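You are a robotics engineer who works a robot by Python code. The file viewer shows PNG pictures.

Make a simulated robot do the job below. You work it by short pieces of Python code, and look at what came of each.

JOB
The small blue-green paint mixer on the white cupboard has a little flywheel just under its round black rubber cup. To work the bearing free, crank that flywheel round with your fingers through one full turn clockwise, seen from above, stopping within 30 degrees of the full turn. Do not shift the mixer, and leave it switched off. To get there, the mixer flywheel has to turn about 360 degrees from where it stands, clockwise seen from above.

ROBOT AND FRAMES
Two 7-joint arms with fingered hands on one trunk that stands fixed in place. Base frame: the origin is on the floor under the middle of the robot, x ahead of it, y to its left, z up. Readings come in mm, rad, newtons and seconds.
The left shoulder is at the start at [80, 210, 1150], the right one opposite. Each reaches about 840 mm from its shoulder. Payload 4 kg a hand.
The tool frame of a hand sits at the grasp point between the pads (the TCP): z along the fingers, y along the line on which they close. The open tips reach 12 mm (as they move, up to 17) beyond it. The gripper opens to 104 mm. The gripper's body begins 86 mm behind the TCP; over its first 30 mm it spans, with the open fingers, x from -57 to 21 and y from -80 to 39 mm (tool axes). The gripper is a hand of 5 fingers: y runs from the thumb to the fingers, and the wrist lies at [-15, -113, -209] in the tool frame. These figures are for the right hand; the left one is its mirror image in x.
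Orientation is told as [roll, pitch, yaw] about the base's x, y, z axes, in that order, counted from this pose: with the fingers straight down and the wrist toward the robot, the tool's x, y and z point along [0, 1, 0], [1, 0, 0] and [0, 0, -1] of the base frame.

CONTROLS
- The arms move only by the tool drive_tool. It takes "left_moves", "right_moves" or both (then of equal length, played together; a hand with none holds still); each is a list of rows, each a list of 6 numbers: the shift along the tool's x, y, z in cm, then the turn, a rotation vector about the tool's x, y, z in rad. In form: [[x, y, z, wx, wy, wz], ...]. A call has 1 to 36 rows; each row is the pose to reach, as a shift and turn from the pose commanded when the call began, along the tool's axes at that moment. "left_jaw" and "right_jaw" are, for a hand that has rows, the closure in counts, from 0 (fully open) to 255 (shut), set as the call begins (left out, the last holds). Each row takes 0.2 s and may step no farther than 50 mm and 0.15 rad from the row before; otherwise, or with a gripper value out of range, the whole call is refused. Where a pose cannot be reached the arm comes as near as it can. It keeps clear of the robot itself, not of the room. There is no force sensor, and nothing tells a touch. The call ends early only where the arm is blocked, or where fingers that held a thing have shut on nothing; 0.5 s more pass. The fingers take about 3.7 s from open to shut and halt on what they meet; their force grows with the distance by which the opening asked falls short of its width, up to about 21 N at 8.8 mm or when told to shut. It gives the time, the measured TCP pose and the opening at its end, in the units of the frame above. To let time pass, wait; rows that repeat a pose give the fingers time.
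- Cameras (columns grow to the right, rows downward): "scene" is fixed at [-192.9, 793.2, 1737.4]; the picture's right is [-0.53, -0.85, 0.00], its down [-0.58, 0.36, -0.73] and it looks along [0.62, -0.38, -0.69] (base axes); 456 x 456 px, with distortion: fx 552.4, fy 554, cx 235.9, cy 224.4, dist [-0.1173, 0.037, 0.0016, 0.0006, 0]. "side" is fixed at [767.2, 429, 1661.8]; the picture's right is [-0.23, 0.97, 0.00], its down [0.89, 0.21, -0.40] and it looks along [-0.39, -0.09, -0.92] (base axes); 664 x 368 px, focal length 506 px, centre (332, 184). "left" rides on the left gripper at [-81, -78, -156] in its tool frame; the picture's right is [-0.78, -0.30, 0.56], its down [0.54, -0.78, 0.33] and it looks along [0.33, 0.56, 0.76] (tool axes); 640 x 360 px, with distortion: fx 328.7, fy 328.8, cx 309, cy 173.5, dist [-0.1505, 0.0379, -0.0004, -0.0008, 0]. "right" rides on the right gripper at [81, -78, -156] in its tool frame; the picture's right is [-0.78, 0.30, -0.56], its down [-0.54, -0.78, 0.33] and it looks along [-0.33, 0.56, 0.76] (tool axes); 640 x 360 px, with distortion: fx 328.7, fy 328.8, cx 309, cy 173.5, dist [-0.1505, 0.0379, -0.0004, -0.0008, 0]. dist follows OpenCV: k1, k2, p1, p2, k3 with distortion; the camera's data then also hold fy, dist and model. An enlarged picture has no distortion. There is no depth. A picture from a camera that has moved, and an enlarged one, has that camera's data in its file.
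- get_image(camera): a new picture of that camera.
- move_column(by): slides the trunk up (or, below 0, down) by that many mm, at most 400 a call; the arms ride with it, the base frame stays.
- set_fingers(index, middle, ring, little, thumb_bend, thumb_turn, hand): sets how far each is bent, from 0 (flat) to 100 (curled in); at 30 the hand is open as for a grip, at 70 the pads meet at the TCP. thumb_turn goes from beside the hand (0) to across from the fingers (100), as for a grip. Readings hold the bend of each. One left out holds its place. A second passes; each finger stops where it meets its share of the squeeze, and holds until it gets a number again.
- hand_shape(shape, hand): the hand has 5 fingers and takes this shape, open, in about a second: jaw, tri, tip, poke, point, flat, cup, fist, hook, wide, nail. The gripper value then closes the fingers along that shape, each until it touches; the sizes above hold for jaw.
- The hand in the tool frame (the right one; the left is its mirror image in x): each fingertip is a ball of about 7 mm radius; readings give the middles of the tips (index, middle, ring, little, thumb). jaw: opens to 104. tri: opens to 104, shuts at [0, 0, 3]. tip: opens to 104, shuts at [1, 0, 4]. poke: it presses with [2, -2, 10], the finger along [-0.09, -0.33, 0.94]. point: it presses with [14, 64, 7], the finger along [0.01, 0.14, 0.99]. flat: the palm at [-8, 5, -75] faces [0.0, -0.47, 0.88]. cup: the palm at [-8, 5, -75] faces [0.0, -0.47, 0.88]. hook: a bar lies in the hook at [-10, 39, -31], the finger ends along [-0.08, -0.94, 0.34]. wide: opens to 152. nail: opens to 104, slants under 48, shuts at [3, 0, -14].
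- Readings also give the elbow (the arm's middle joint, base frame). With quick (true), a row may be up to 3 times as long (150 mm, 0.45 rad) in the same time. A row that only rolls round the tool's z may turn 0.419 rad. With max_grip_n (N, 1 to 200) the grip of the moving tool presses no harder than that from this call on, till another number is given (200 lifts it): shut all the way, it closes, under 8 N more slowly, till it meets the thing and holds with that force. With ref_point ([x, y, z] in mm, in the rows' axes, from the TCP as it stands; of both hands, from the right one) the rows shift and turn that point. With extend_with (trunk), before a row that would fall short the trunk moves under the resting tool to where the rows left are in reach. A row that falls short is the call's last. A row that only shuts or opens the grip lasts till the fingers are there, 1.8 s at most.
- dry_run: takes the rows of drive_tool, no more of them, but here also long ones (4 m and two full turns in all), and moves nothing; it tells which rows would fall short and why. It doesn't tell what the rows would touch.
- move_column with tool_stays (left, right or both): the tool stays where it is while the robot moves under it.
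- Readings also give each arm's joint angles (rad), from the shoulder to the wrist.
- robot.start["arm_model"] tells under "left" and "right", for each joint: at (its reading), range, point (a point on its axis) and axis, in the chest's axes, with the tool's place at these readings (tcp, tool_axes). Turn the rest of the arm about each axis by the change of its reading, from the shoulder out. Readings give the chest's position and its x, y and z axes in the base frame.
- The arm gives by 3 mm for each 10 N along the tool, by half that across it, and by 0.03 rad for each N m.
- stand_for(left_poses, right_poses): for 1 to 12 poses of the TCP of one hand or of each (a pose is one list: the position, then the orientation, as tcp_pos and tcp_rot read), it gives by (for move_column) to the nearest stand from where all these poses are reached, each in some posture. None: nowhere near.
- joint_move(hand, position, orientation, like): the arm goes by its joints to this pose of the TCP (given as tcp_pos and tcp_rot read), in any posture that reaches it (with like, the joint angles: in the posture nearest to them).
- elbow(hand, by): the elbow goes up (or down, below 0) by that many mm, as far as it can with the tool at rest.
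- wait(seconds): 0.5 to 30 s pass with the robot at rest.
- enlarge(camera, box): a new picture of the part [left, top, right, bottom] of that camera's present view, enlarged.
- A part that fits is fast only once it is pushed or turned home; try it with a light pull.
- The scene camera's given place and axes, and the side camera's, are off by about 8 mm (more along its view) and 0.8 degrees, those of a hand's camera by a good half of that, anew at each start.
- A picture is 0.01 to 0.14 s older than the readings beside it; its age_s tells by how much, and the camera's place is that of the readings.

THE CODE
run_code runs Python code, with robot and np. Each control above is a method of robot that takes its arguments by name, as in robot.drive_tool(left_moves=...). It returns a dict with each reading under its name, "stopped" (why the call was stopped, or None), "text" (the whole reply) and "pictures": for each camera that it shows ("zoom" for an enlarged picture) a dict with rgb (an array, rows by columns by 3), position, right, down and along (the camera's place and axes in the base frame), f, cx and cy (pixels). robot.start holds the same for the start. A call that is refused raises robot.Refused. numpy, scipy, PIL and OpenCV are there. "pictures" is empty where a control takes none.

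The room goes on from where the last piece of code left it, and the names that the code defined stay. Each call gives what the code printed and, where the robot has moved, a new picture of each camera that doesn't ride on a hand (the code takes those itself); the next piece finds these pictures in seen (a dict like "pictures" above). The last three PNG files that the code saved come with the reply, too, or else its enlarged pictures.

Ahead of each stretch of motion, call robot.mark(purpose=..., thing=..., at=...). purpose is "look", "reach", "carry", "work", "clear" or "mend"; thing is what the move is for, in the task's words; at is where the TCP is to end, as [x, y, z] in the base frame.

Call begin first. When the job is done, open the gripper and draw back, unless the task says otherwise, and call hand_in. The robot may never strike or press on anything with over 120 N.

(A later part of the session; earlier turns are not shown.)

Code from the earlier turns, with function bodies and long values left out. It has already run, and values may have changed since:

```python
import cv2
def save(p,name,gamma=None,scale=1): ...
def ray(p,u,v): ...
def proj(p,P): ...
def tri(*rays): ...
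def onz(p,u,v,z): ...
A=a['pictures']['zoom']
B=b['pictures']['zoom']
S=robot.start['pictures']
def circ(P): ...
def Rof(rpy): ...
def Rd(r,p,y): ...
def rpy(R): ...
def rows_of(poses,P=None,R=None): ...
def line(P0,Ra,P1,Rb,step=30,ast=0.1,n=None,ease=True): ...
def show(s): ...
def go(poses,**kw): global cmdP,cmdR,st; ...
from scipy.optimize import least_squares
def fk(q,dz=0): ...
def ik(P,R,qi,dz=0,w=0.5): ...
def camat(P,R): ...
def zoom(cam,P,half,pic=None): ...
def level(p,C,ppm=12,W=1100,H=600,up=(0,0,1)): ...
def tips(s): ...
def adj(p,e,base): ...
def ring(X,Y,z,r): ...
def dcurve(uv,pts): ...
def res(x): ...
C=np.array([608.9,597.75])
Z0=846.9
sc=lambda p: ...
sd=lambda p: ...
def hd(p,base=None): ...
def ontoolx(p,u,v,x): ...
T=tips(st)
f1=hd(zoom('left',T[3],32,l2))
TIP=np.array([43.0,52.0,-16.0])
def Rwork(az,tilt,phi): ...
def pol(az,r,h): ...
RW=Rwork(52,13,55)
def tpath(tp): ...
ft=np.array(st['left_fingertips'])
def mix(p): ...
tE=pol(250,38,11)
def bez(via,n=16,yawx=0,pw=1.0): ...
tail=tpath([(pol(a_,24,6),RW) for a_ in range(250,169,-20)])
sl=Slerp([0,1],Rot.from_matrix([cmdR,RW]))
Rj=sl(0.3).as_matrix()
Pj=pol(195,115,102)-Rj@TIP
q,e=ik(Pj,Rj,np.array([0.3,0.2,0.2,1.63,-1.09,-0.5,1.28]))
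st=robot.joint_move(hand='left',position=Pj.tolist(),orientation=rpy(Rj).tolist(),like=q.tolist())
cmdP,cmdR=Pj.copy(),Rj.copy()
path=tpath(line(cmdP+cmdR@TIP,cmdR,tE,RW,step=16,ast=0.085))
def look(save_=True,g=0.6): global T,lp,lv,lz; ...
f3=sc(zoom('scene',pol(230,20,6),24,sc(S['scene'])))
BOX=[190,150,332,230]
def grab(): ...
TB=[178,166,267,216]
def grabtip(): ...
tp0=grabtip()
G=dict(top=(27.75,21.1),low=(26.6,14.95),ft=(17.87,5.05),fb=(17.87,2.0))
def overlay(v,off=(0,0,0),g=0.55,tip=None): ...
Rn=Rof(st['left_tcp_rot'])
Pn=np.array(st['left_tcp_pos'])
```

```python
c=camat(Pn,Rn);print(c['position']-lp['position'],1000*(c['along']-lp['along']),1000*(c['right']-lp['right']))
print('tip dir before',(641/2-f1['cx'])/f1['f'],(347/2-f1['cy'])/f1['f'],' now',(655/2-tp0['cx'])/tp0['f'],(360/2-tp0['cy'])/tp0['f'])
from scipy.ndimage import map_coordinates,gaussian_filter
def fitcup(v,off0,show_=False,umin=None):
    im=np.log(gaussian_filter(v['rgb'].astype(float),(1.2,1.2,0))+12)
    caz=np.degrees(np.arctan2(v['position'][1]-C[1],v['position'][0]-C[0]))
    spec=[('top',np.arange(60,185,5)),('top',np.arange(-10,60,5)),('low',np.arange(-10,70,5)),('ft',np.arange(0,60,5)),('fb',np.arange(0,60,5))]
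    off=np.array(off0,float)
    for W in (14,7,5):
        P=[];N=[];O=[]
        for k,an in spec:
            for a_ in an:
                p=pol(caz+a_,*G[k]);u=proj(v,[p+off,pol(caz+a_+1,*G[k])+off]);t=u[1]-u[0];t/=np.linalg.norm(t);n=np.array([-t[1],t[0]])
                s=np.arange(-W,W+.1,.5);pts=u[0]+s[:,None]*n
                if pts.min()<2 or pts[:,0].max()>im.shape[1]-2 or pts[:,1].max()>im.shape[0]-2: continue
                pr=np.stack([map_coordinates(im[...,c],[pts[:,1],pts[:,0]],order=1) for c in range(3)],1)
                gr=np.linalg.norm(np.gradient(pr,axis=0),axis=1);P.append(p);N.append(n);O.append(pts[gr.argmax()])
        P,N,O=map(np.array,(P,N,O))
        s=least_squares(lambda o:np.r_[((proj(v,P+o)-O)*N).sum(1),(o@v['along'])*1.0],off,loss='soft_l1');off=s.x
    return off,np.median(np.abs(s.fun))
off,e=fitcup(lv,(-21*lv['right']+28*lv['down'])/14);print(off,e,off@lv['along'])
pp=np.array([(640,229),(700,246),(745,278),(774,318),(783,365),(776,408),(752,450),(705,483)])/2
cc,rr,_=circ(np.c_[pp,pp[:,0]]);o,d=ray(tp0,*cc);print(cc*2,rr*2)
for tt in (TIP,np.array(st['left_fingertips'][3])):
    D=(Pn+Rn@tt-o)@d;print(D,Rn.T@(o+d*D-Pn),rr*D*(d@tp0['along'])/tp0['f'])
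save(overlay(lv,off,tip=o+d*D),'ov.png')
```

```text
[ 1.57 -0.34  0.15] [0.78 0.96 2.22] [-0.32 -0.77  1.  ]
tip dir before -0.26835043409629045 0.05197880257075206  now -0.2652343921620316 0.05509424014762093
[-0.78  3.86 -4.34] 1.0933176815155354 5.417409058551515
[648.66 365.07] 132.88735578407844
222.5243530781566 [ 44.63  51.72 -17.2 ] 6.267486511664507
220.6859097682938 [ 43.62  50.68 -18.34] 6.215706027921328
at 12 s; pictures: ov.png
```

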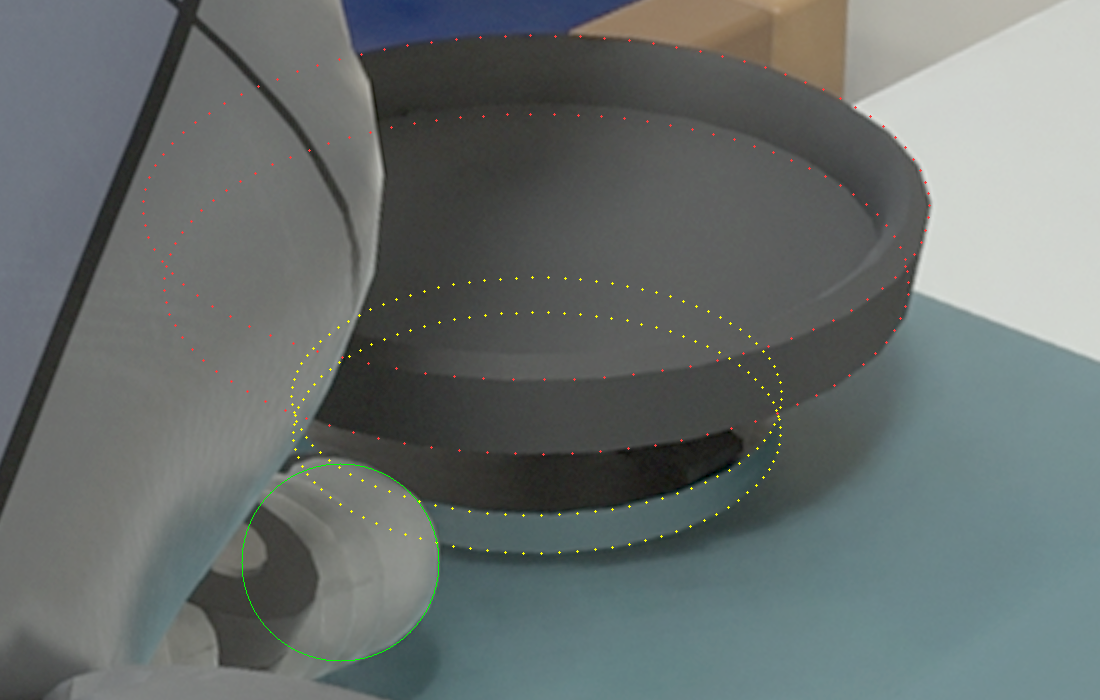

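```python
REF={k:np.array(tp0[k]) for k in('position','right','down','along')}
los=lv['along'].copy();vr=lv['right'].copy();vd=lv['down'].copy()
OFF0=off.copy();offlat=off-los*(off@los)
tipW=o+d*222.0
rel0=tipW-offlat      # tip, in the frame in which the mixer is at C, Z0
cmd0=cmdP.copy()
def polar(p):
    d=p-[C[0],C[1],Z0];return np.array([np.degrees(np.arctan2(d[1],d[0]))%360,np.hypot(*d[:2]),d[2]])
print(polar(rel0))
def tp(az,r,h): return (cmd0+pol(az,r,h)-rel0,RW)
def gray(p): return cv2.GaussianBlur(np.log(cv2.cvtColor(np.asarray(p['rgb']),cv2.COLOR_RGB2GRAY).astype(np.float32)+10),(0,0),1)
def tipcircle(p,c0):
    im=np.log(gaussian_filter(p['rgb'].astype(float),(1,1,0))+12);c=np.array(c0,float)
    an=np.radians(np.arange(-80,66,5));n=np.c_[np.cos(an),np.sin(an)]
    for W in (10,5,3):
        O=[]
        for ni in n:
            s=np.arange(-W,W+.1,.25);pts=c+(rr+s[:,None])*ni
            pr=np.stack([map_coordinates(im[...,k],[pts[:,1],pts[:,0]],order=1) for k in range(3)],1)
            O.append(pts[np.linalg.norm(np.gradient(pr,axis=0),axis=1).argmax()])
        O=np.array(O);c=least_squares(lambda c:np.linalg.norm(O-c,axis=1)-rr,c,loss='cauchy').x
    return c
cc0=tipcircle(tp0,cc)
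def fitlat(v,off0,amin=-10):
    im=np.log(gaussian_filter(v['rgb'].astype(float),(1.2,1.2,0))+12)
    caz=np.degrees(np.arctan2(v['position'][1]-C[1]-off0[1],v['position'][0]-C[0]-off0[0]))
    spec=[('top',np.arange(amin,175,4)),('low',np.arange(amin,70,4)),('fb',np.arange(10,60,4))]
    off=np.array(off0,float);Bm=np.array([v['right'],v['down']])
    for W in (22,8,4):
        P=[];N=[];O=[]
        for k,an in spec:
            for a_ in an:
                p=pol(caz+a_,*G[k]);u=proj(v,[p+off,pol(caz+a_+1,*G[k])+off]);t=u[1]-u[0];t/=np.linalg.norm(t);n=np.array([-t[1],t[0]])
                s=np.arange(-W,W+.1,.5);pts=u[0]+s[:,None]*n
                pr=np.stack([map_coordinates(im[...,c],[pts[:,1],pts[:,0]],order=1) for c in range(3)],1)
                gr=np.linalg.norm(np.gradient(pr,axis=0),axis=1);P.append(p);N.append(n);O.append(pts[gr.argmax()])
        P,N,O=map(np.array,(P,N,O))
        s=least_squares(lambda o:((proj(v,P+off+o@Bm)-O)*N).sum(1),[0,0],loss='soft_l1');off=off+s.x@Bm
    return off,np.median(np.abs(s.fun))
def measure(name='m.png'):
    global mv,mt,moff
    p=dict(robot.enlarge(camera='left',box=[178,140,320,220])['pictures']['zoom']);p.update(REF)
    mt=dict(robot.enlarge(camera='left',box=TB)['pictures']['zoom']);mt.update(REF)
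    ex=OFF0-(cmdP-cmd0)
    mv=level(p,pol(0,0,8)+ex,ppm=14,W=1100,H=760)
    moff,e=fitlat(mv,ex);dev=-(moff-ex)
    dt=(tipcircle(mt,cc0)-cc0)/10.6
    print('cmd',polar(rel0+cmdP-cmd0),'hand dev(right,down)',np.array([dev@mv['right'],dev@mv['down']]),'fit %.1f'%e,'finger defl',dt,'tcp err',np.array(st['left_tcp_pos'])-cmdP,st['left_fingertips'][3])
    if name: save(mv,name,0.55)
    return np.array([dev@mv['right'],dev@mv['down']]),dt
def goq(poses,**kw):
    global cmdP,cmdR,st
    st=robot.drive_tool(left_moves=rows_of(poses),**kw)
    cmdP,cmdR=poses[-1][0].copy(),poses[-1][1].copy()
    if st['stopped']: print('STOPPED',st['text'])
measure('m0.png')
robot.mark(purpose='reach',thing='mixer flywheel',at=tp(250,24,6.3)[0].tolist())
goq([tp(250,35.5,9.5),tp(250,32,7.5)])
measure('m1.png')
```

```text
[248.69  38.45  13.19]
cmd [248.69  38.45  13.19] hand dev(right,down) [-0.04 -0.05] fit 0.5 finger defl [ 0. -0.] tcp err [-0.24 -0.13  0.78] [41.9, 49.7, -15.9]
cmd [250.   32.    7.5] hand dev(right,down) [0.52 0.16] fit 0.5 finger defl [ 0.06 -0.12] tcp err [ 0.63  0.12 -0.23] [41.9, 49.7, -15.9]
at 13 s; pictures: scene, side, m0.png, m1.png
```

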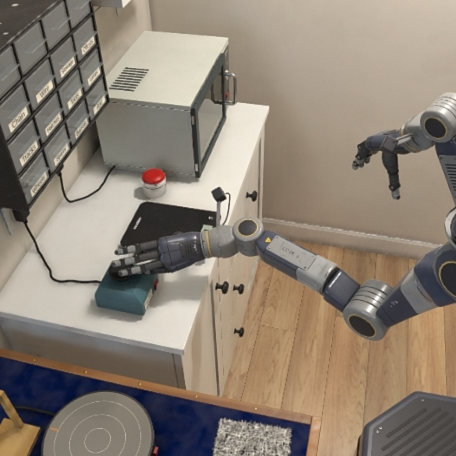

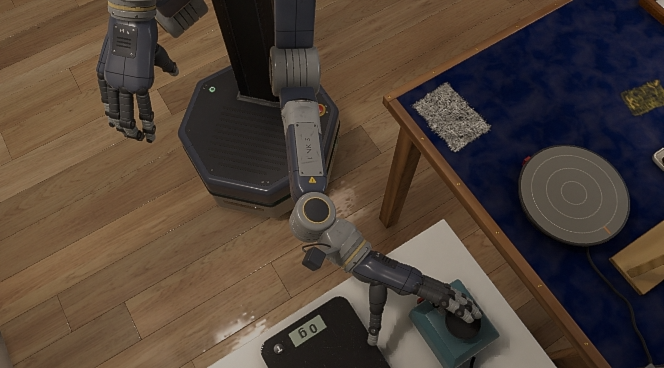

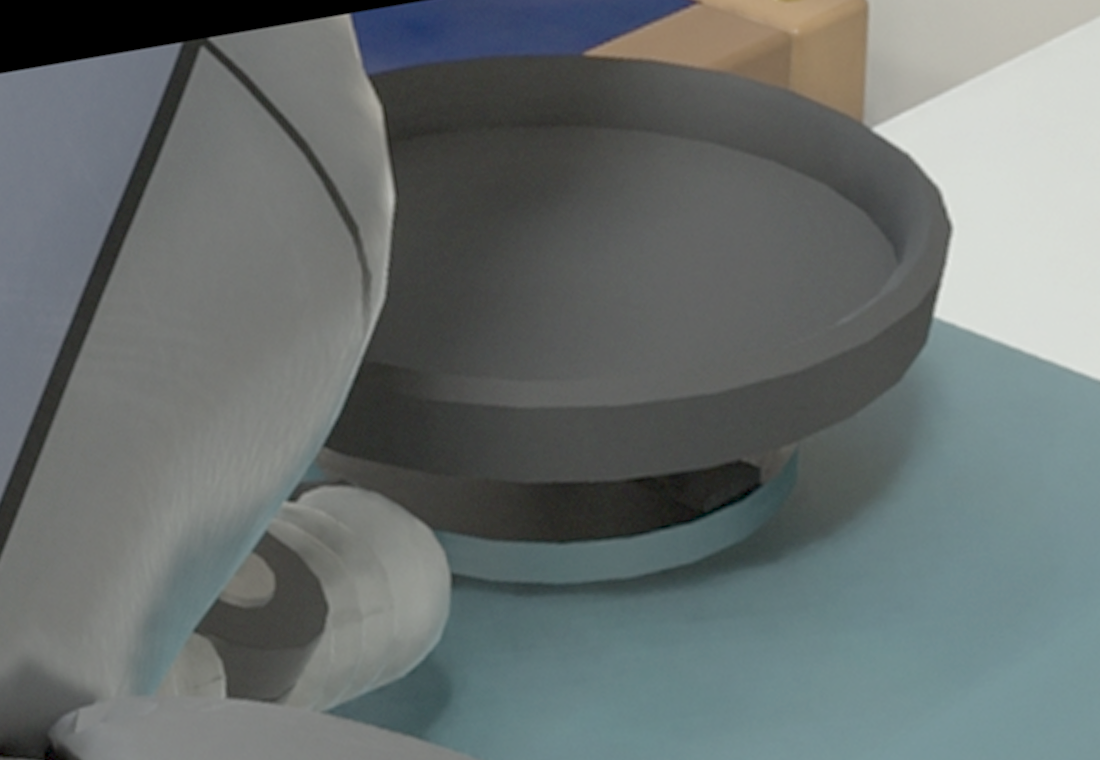

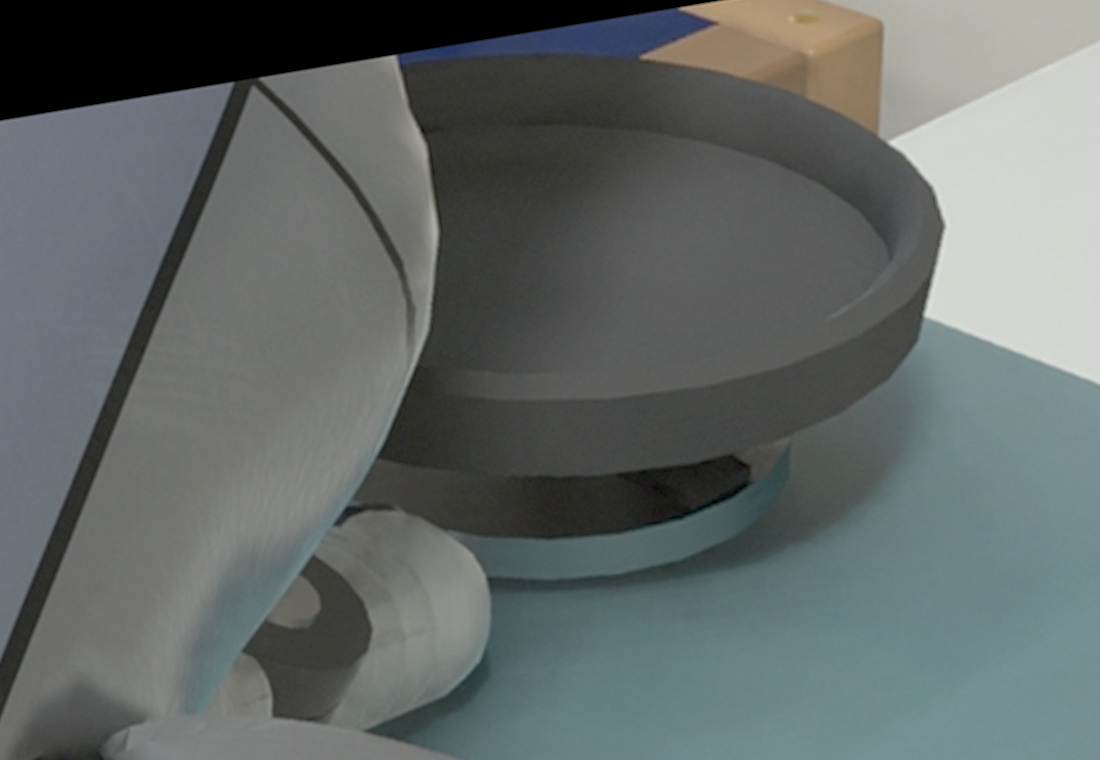

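```python
for i,(r_,h_) in enumerate(((29.5,7.1),(27,6.8),(25,6.6))):
    goq([tp(250,r_,h_)])
    dv,dt=measure('m%d.png'%i)
    if np.abs(dt).max()>0.5 or abs(dv[1])>0.8: break
```

```text
cmd [250.   29.5   7.1] hand dev(right,down) [-0.04  0.6 ] fit 0.5 finger defl [ 0.09 -0.19] tcp err [-0.43 -1.03 -0.33] [41.9, 49.7, -15.9]
cmd [250.   27.    6.8] hand dev(right,down) [-0.09  0.81] fit 0.5 finger defl [-1.05 -0.83] tcp err [ 0.12  0.02 -1.13] [43.5, 54.1, -17.0]
at 14 s; pictures: scene, side, m0.png, m1.png
```

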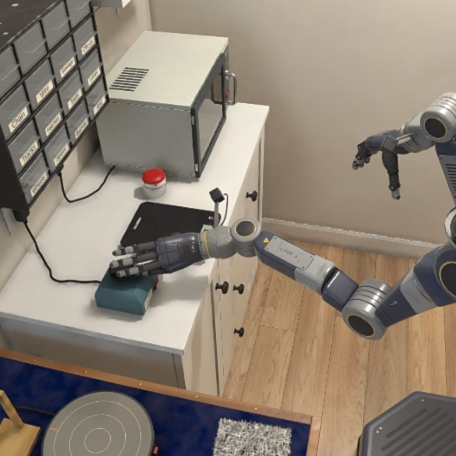

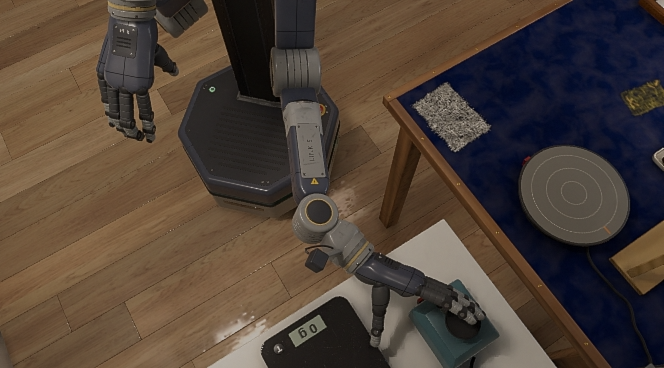

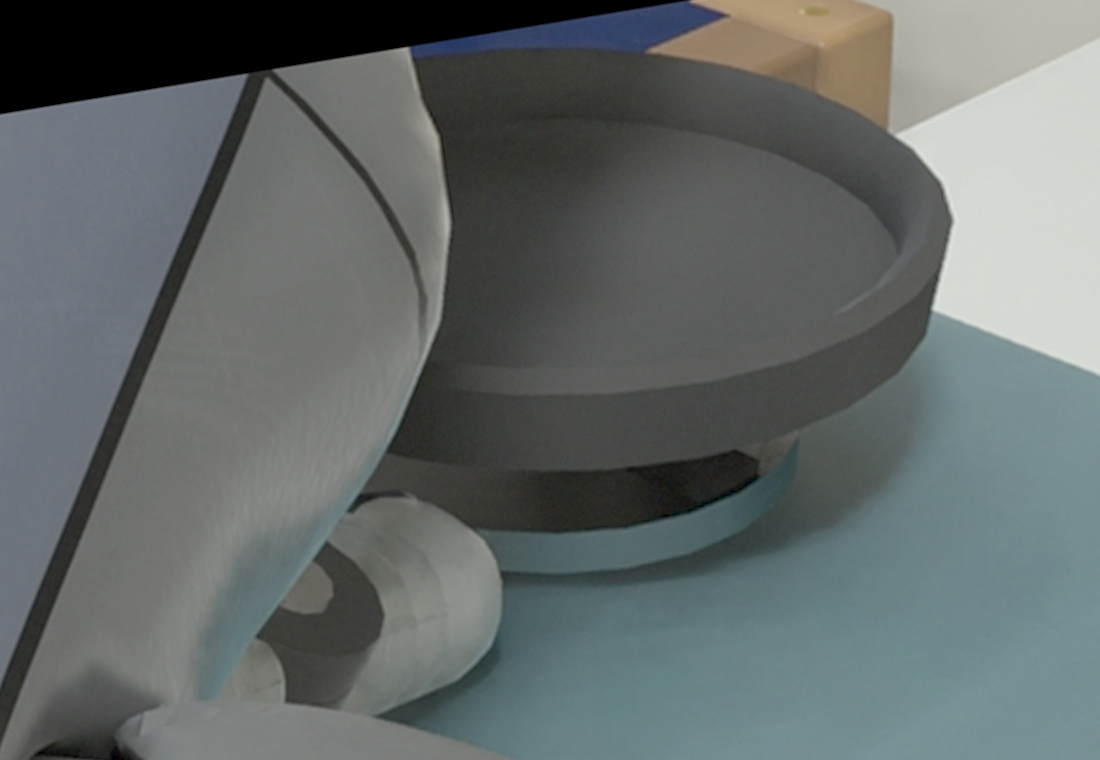

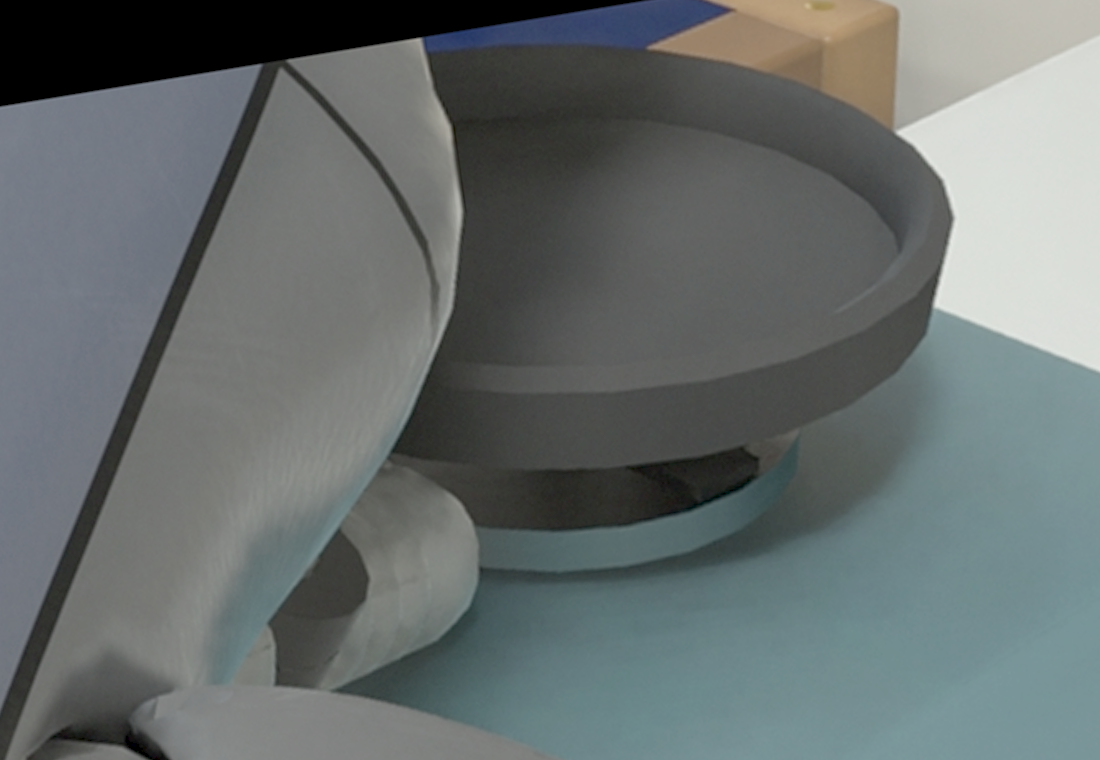

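```python
show(st)
mt=grabtip()
save(np.vstack([tp0['rgb'],mt['rgb']]),'t.png',0.5,1.7)
f3=sc(zoom('scene',pol(230,25,6),16,sc(S['scene'])));save(f3,'f3.png',0.55,2);print(proj(f3,[tips(st)[3],pol(250,27,6.8)])*2)
f2=sd(zoom('side',pol(230,35,6),30,sd(S['side'])));save(f2,'f2.png',0.55,2);print(proj(f2,[tips(st)[3],pol(250,27,6.8)])*2)
```

```text
{'stopped': None, 'time': 14.5, 'left_tcp_pos': [652.1, 526.3, 856.5], 'left_tcp_rot': [-1.002, -0.387, 1.849], 'left_finger_gap': 144.3, 'left_shape': 'fingers', 'left_bend': [1.0, 0.0, 0.0, 33.0, 31.0, 100.0], 'left_fingertips': [[-11.1, 96.0, -25.0], [11.3, 105.7, -20.2], [33.2, 98.7, -24.2], [43.5, 54.1, -17.0], [-0.3, -60.8, 1.3]], 'left_joint angles': [0.168, 0.595, 0.223, 0.981, -1.454, -0.757, 2.313], 'left_elbow': [234.0, 231.7, 890.9], "left joints allow a turn about the tool's z of": [2.967, -4.014], 'chest position': [3.8, 0.9, 1149.6]}
[[492.99 380.7 ]
 [507.17 348.29]]
[[668.35 476.43]
 [658.2  474.12]]
at 14 s; pictures: t.png, f3.png, f2.png
```

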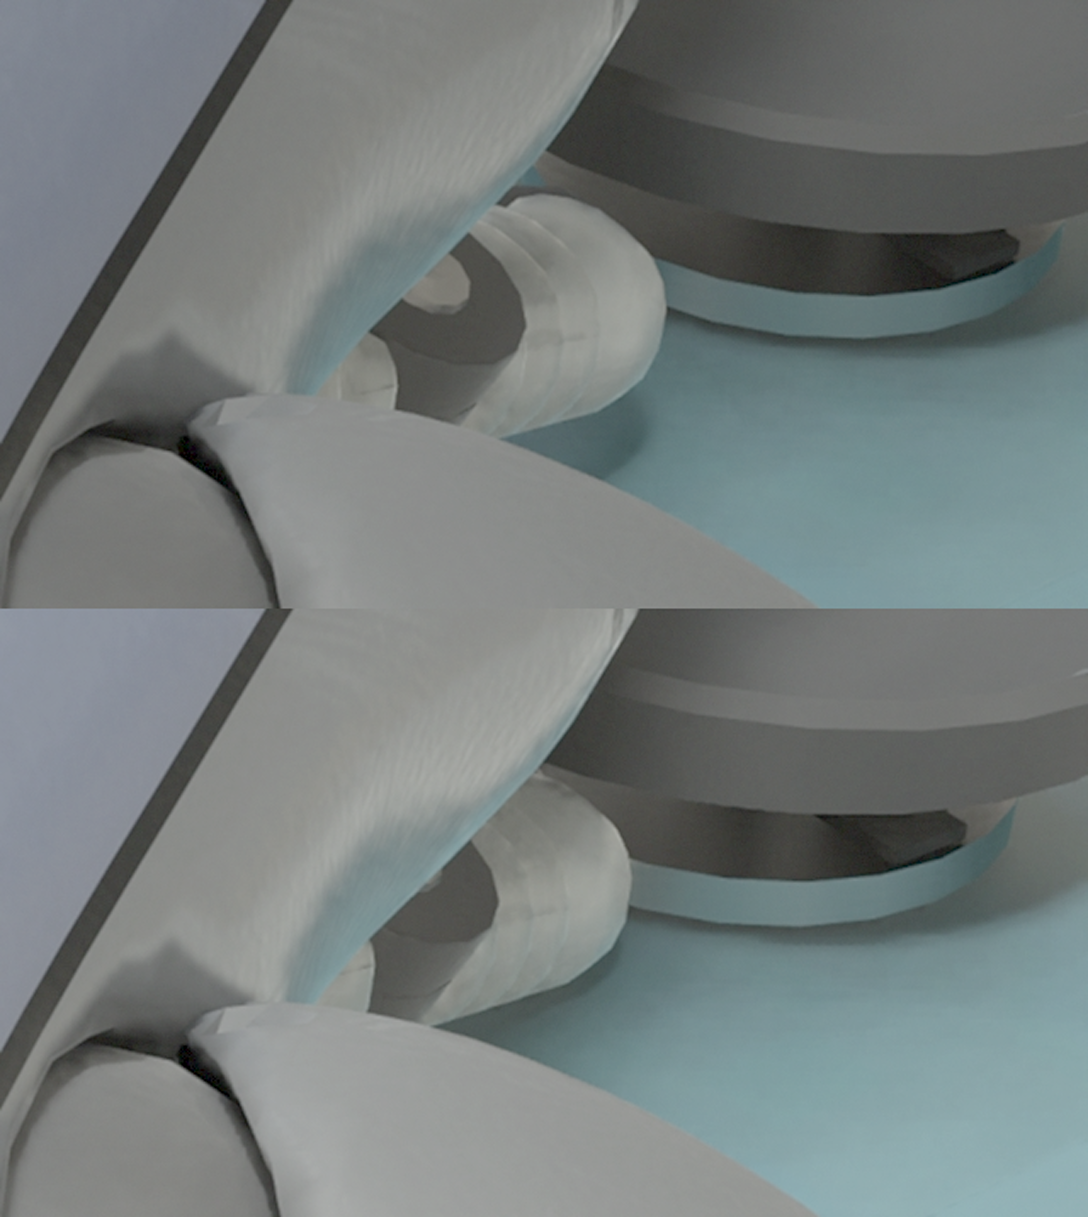

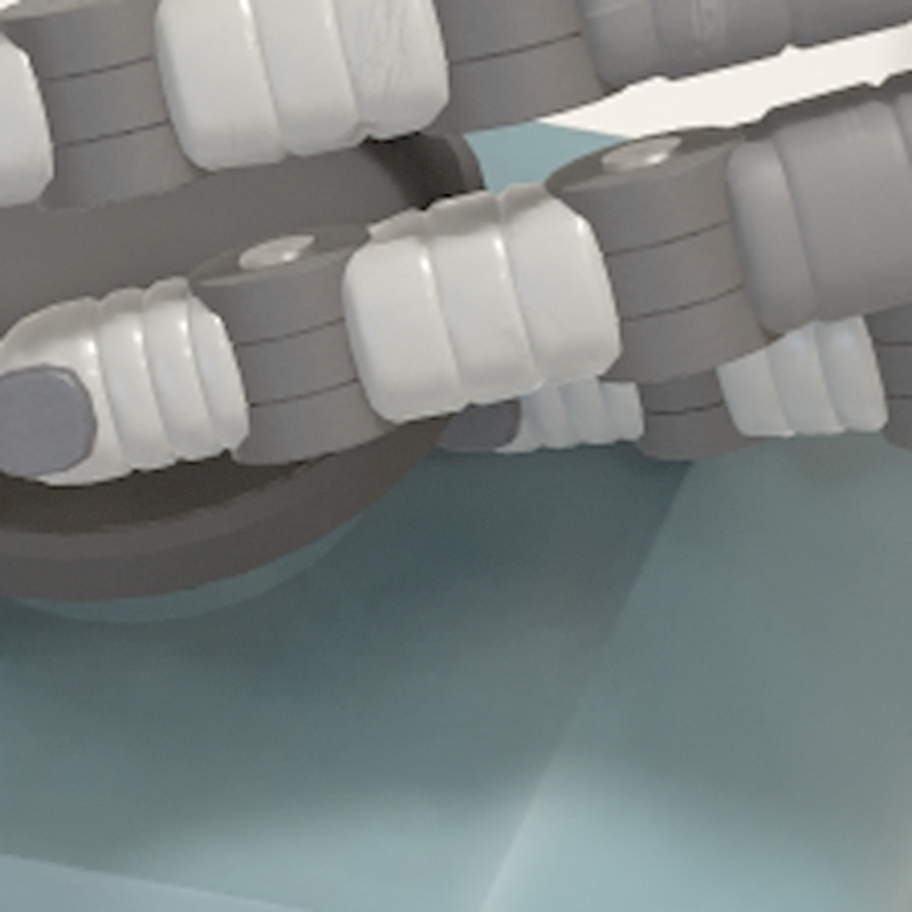

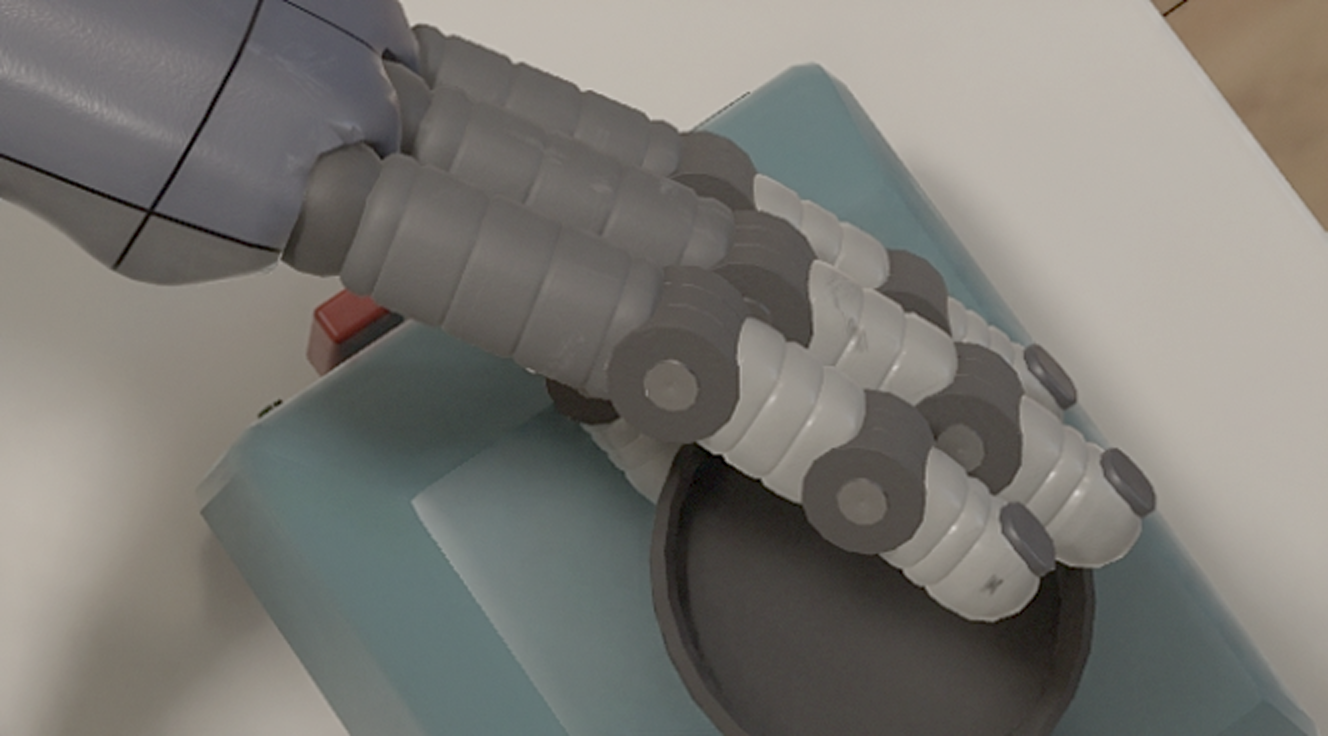

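```python
def tipcircle2(p):
    im=np.log(gaussian_filter(p['rgb'].astype(float),(1.5,1.5,0))+12)
    gx=np.gradient(im,axis=1);gy=np.gradient(im,axis=0)
    an=np.radians(np.arange(-60,66,5));sc_=np.zeros((101,121))
    for a_ in an:
        n=np.array([np.cos(a_),np.sin(a_)]);u=np.round(cc0+rr*n).astype(int)
        g=np.linalg.norm(gx*n[0]+gy*n[1],axis=2)
        sc_+=np.minimum(g[u[1]-60:u[1]+41,u[0]-80:u[0]+41],0.06)
    j,i=np.unravel_index(sc_.argmax(),sc_.shape);return cc0+[i-80,j-60]
_tc=tipcircle
tipcircle=lambda p,c0:tipcircle2(p)
measure(None)
goq([tp(250,25,7.2)]);measure('m0.png')
goq([tp(250,23.3,7.2)]);measure('m1.png')
robot.mark(purpose='work',thing='mixer flywheel',at=tp(230,23.2,7.2)[0].tolist())
goq([tp(a_,23.2,7.2) for a_ in (245,240,235,230)]);measure('m2.png')
```

```text
cmd [250.   27.    6.8] hand dev(right,down) [-0.08  0.8 ] fit 0.5 finger defl [-1.98 -1.89] tcp err [ 0.12  0.02 -1.13] [43.5, 54.1, -17.0]
cmd [250.   25.    7.2] hand dev(right,down) [0.   0.58] fit 0.6 finger defl [-0.57 -0.38] tcp err [-0.37  1.44  0.37] [42.4, 49.1, -15.4]
cmd [250.   23.3   7.2] hand dev(right,down) [-1.59  1.28] fit 0.9 finger defl [-0.57 -0.57] tcp err [-1.15 -0.95 -1.03] [43.3, 54.3, -17.4]
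cmd [230.   23.2   7.2] hand dev(right,down) [-0.63 -0.26] fit 1.0 finger defl [1.23 1.98] tcp err [-2.1   1.52  0.37] [41.9, 49.1, -15.3]
at 18 s; pictures: scene, side, m0.png, m1.png, m2.png
```

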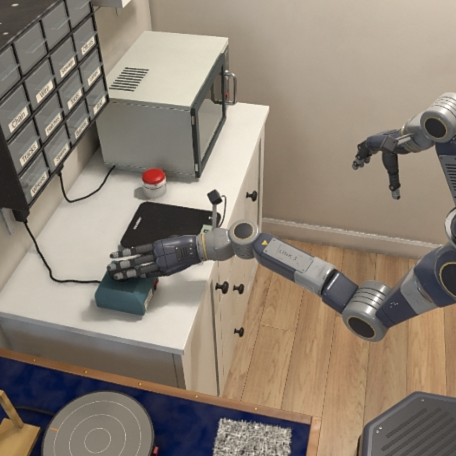

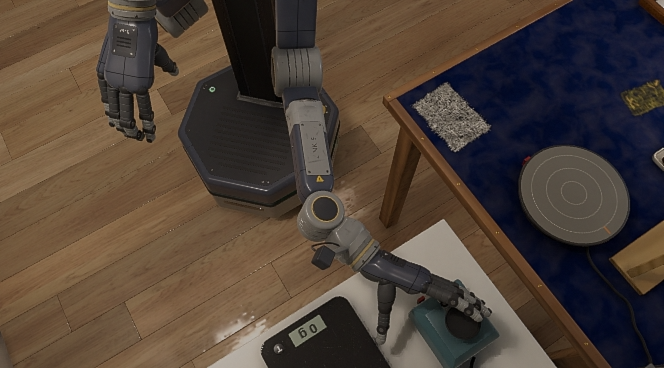

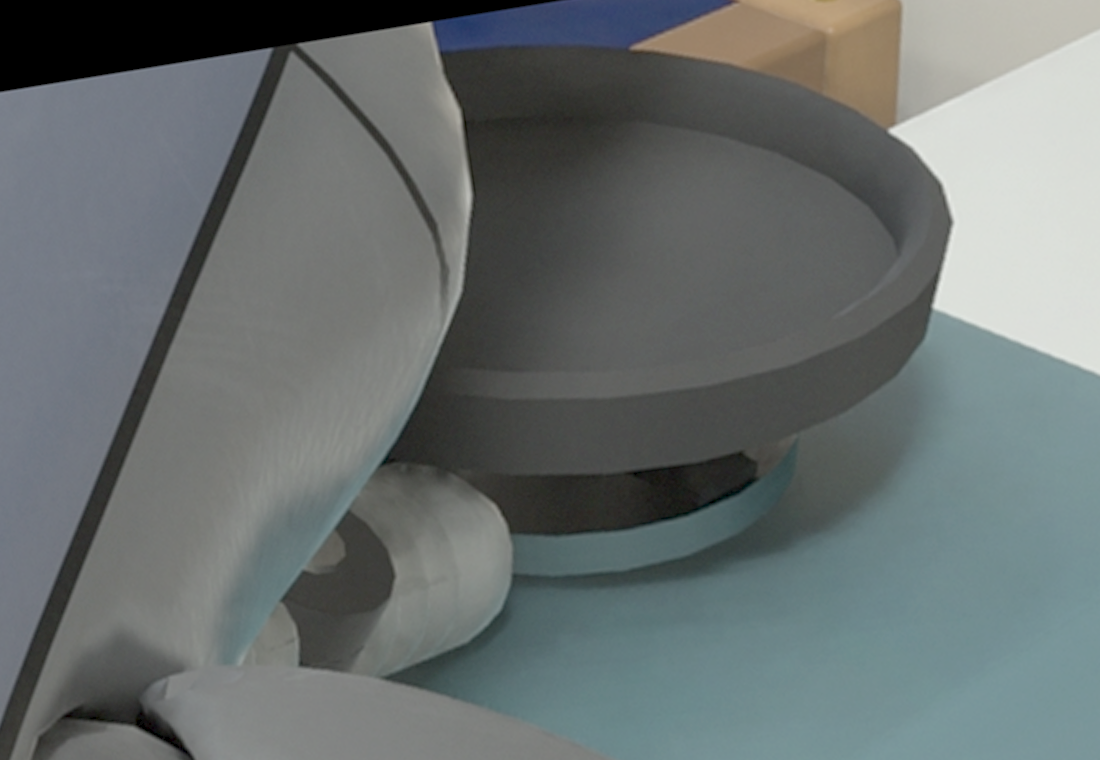

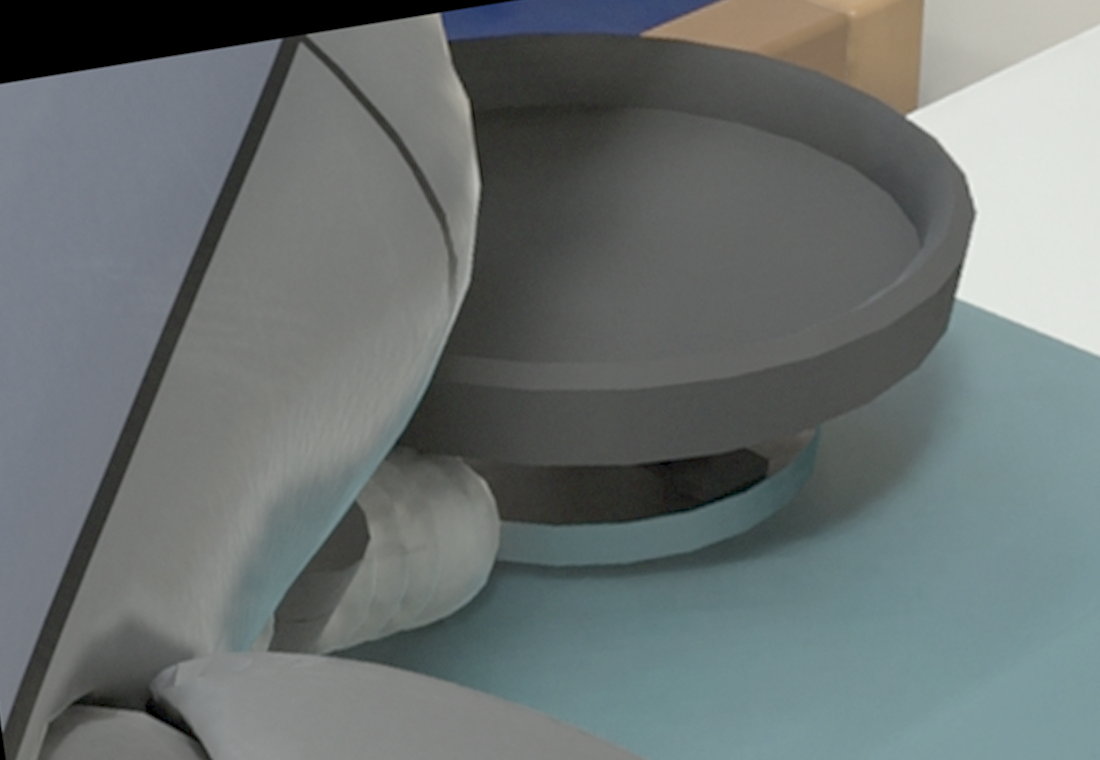

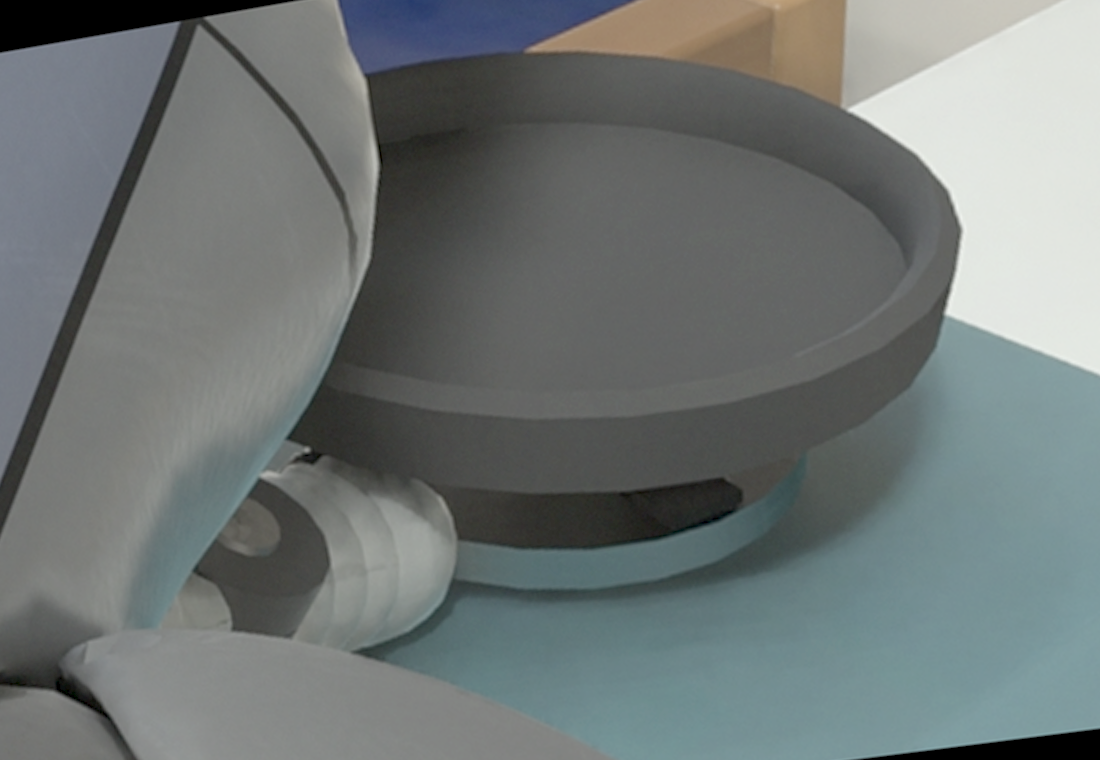

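```python
def strip(v,off,h=6.2):
    az=np.arange(370,165,-0.2);rs=np.arange(9,19,0.08)
    AZ,RS=np.meshgrid(np.radians(az),rs)
    P=np.c_[C[0]+(RS*np.cos(AZ)).ravel(),C[1]+(RS*np.sin(AZ)).ravel(),np.full(AZ.size,Z0+h)]+off
    d=P-v['position'];z=d@v['along'];u=(v['f']*(d@v['right'])/z+v['cx']).reshape(AZ.shape).astype(np.float32);w=(v['f']*(d@v['down'])/z+v['cy']).reshape(AZ.shape).astype(np.float32)
    im=cv2.remap(np.asarray(v['rgb']),u,w,cv2.INTER_LINEAR);im=np.clip(255*(im/90.)**0.7,0,255).astype(np.uint8)
    im=np.vstack([im,np.zeros((22,im.shape[1],3),np.uint8)])
    for a_ in range(360,165,-10):
        x=int((370-a_)/0.2);cv2.line(im,(x,len(rs)-6),(x,len(rs)+4),(255,255,0),1);cv2.putText(im,str(a_),(x-13,len(rs)+18),0,0.42,(255,255,255),1)
    return im
def panel(name):
    s=strip(mv,moff);im=(255*(mv['rgb'][200:700,40:40+s.shape[1]]/255.)**0.5).astype(np.uint8);save(np.vstack([im,s]),name)
def shift():
    b=robot.enlarge(camera='side',box=[400,268,510,368])['pictures']['zoom'];g0,g1=gray(B),gray(b);out=[]
    for u,v in((166,170),(490,245),(392,335)):
        t=g0[v-20:v+20,u-20:u+20];m=cv2.matchTemplate(g1[v-32:v+32,u-32:u+32],t,cv2.TM_CCOEFF_NORMED);m=cv2.resize(m,None,fx=5,fy=5,interpolation=cv2.INTER_CUBIC)
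        j,i=np.unravel_index(m.argmax(),m.shape);out.append([(i-62)/5/2.3,(j-62)/5/2.3,m.max()])
    print('mixer shift mm',np.array(out).ravel());return np.array(out)
panel('p.png');shift();print(st['time'])
```

```text
mixer shift mm [-0.26 -0.78  0.94 -0.61 -0.61  0.95  0.09 -0.09  1.  ]
17.8
at 18 s; pictures: p.png
```

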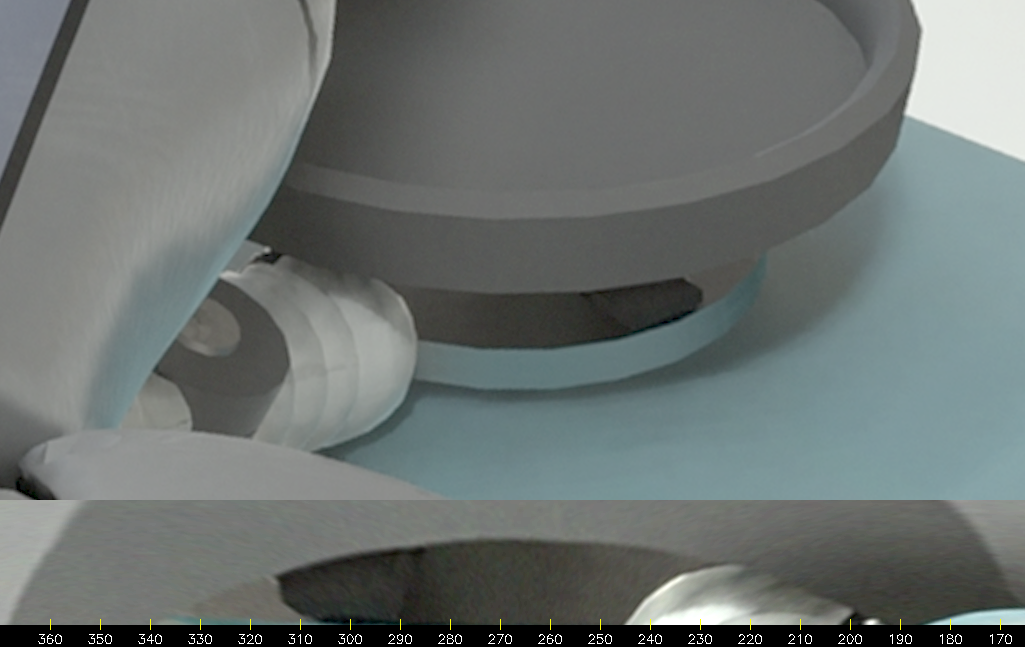

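```python
b2=robot.enlarge(camera='side',box=[400,268,510,368])['pictures']['zoom']
a2=robot.enlarge(camera='scene',box=[85,245,165,325])['pictures']['zoom']
def ana(p,q):
    g0=cv2.cvtColor(np.asarray(p['rgb']),cv2.COLOR_RGB2GRAY).astype(float);g1=cv2.cvtColor(np.asarray(q['rgb']),cv2.COLOR_RGB2GRAY).astype(float)
    return np.clip(128+2*(g1-g0),0,255).astype(np.uint8)
save(ana(B,b2),'d1.png',None,2);save(ana(A,a2),'d2.png',None,2)
```

```text
at 18 s; pictures: d1.png, d2.png
```

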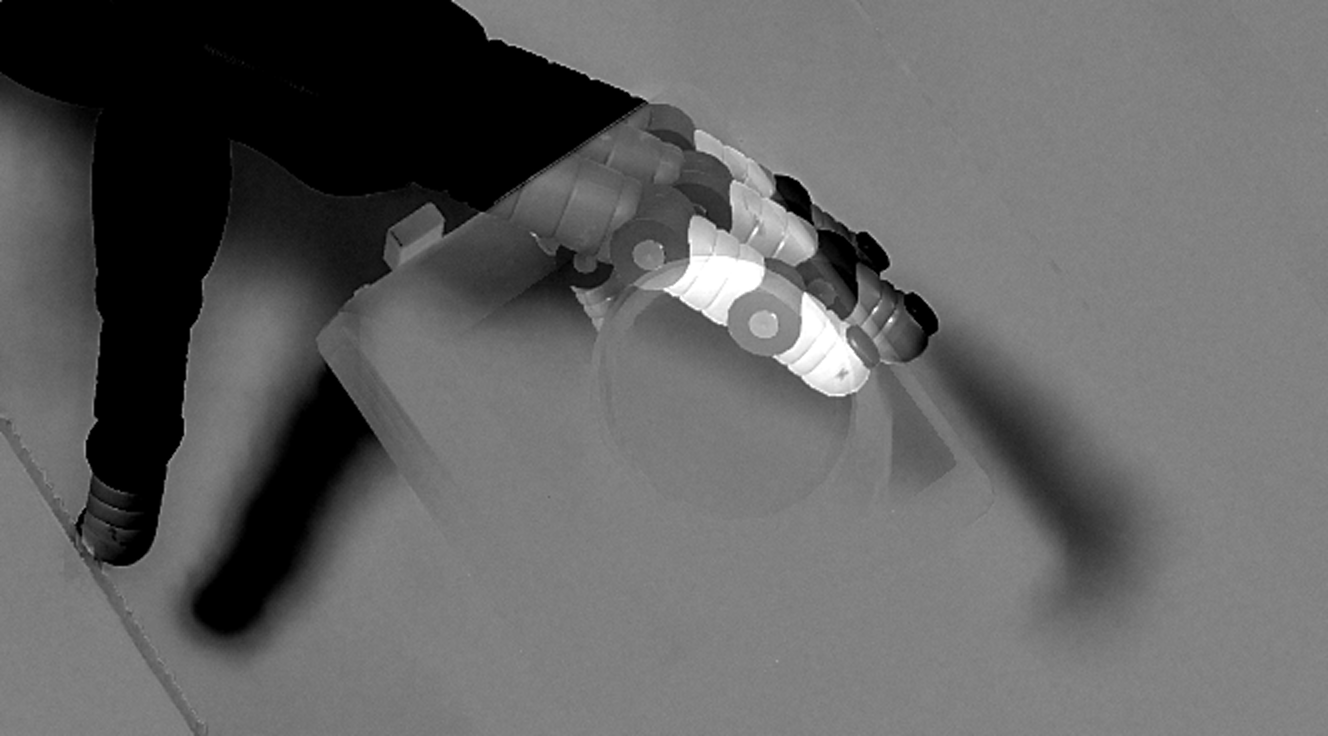

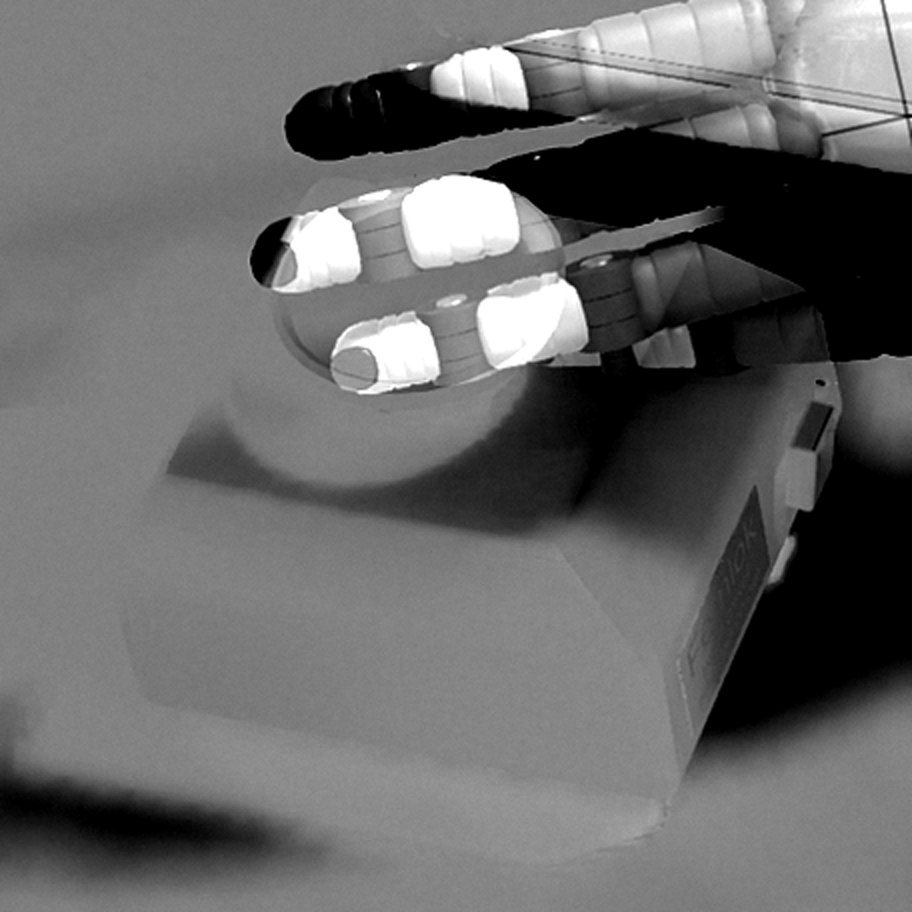

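```python
def edge(p):
    g=gray(p);return np.hypot(cv2.Sobel(g,cv2.CV_32F,1,0),cv2.Sobel(g,cv2.CV_32F,0,1))
def shift():
    b=robot.enlarge(camera='side',box=[400,268,510,368])['pictures']['zoom'];g0,g1=edge(B),edge(b);out=[]
    for u,v in((166,175),(490,248)):
        m=cv2.matchTemplate(g1[v-32:v+32,u-32:u+32],g0[v-20:v+20,u-20:u+20],cv2.TM_CCOEFF_NORMED)
        j,i=np.unravel_index(m[1:-1,1:-1].argmax(),(23,23));j+=1;i+=1
        sub=lambda a,b,c:0.5*(a-c)/(a-2*b+c)
        out.append([(i-12+sub(*m[j,i-1:i+2]))/2.3,(j-12+sub(*m[j-1:j+2,i]))/2.3,m.max()])
    print('mixer shift mm',np.array(out).ravel());return np.abs(np.array(out)[:,:2]).max()
shift()
robot.mark(purpose='work',thing='mixer flywheel',at=tp(180,22.5,7.2)[0].tolist())
goq([tp(a_,np.interp(a_,[180,230],[22.5,23.2]),7.2) for a_ in (225,220,215,210,205)]);measure(None);panel('p0.png')
if shift()<0.7:
    goq([tp(a_,np.interp(a_,[180,230],[22.5,23.2]),7.2) for a_ in (200,195,190,185,180)]);measure(None);panel('p1.png');shift()
```

```text
mixer shift mm [-0.02  0.06  0.78 -0.    0.06  0.93]
cmd [205.    22.85   7.2 ] hand dev(right,down) [ 0.1  -0.13] fit 0.5 finger defl [-7.36 -1.32] tcp err [-0.21  0.81  0.67] [44.0, 53.4, -17.2]
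mixer shift mm [-0.04  0.01  0.84  0.05  0.01  0.95]
cmd [180.   22.5   7.2] hand dev(right,down) [-0.15  0.33] fit 0.9 finger defl [-6.32  2.36] tcp err [-0.02  0.95 -0.33] [43.3, 51.6, -16.1]
mixer shift mm [ 0.03 -0.01  0.91  0.08 -0.01  0.95]
at 21 s; pictures: scene, side, p0.png, p1.png
```

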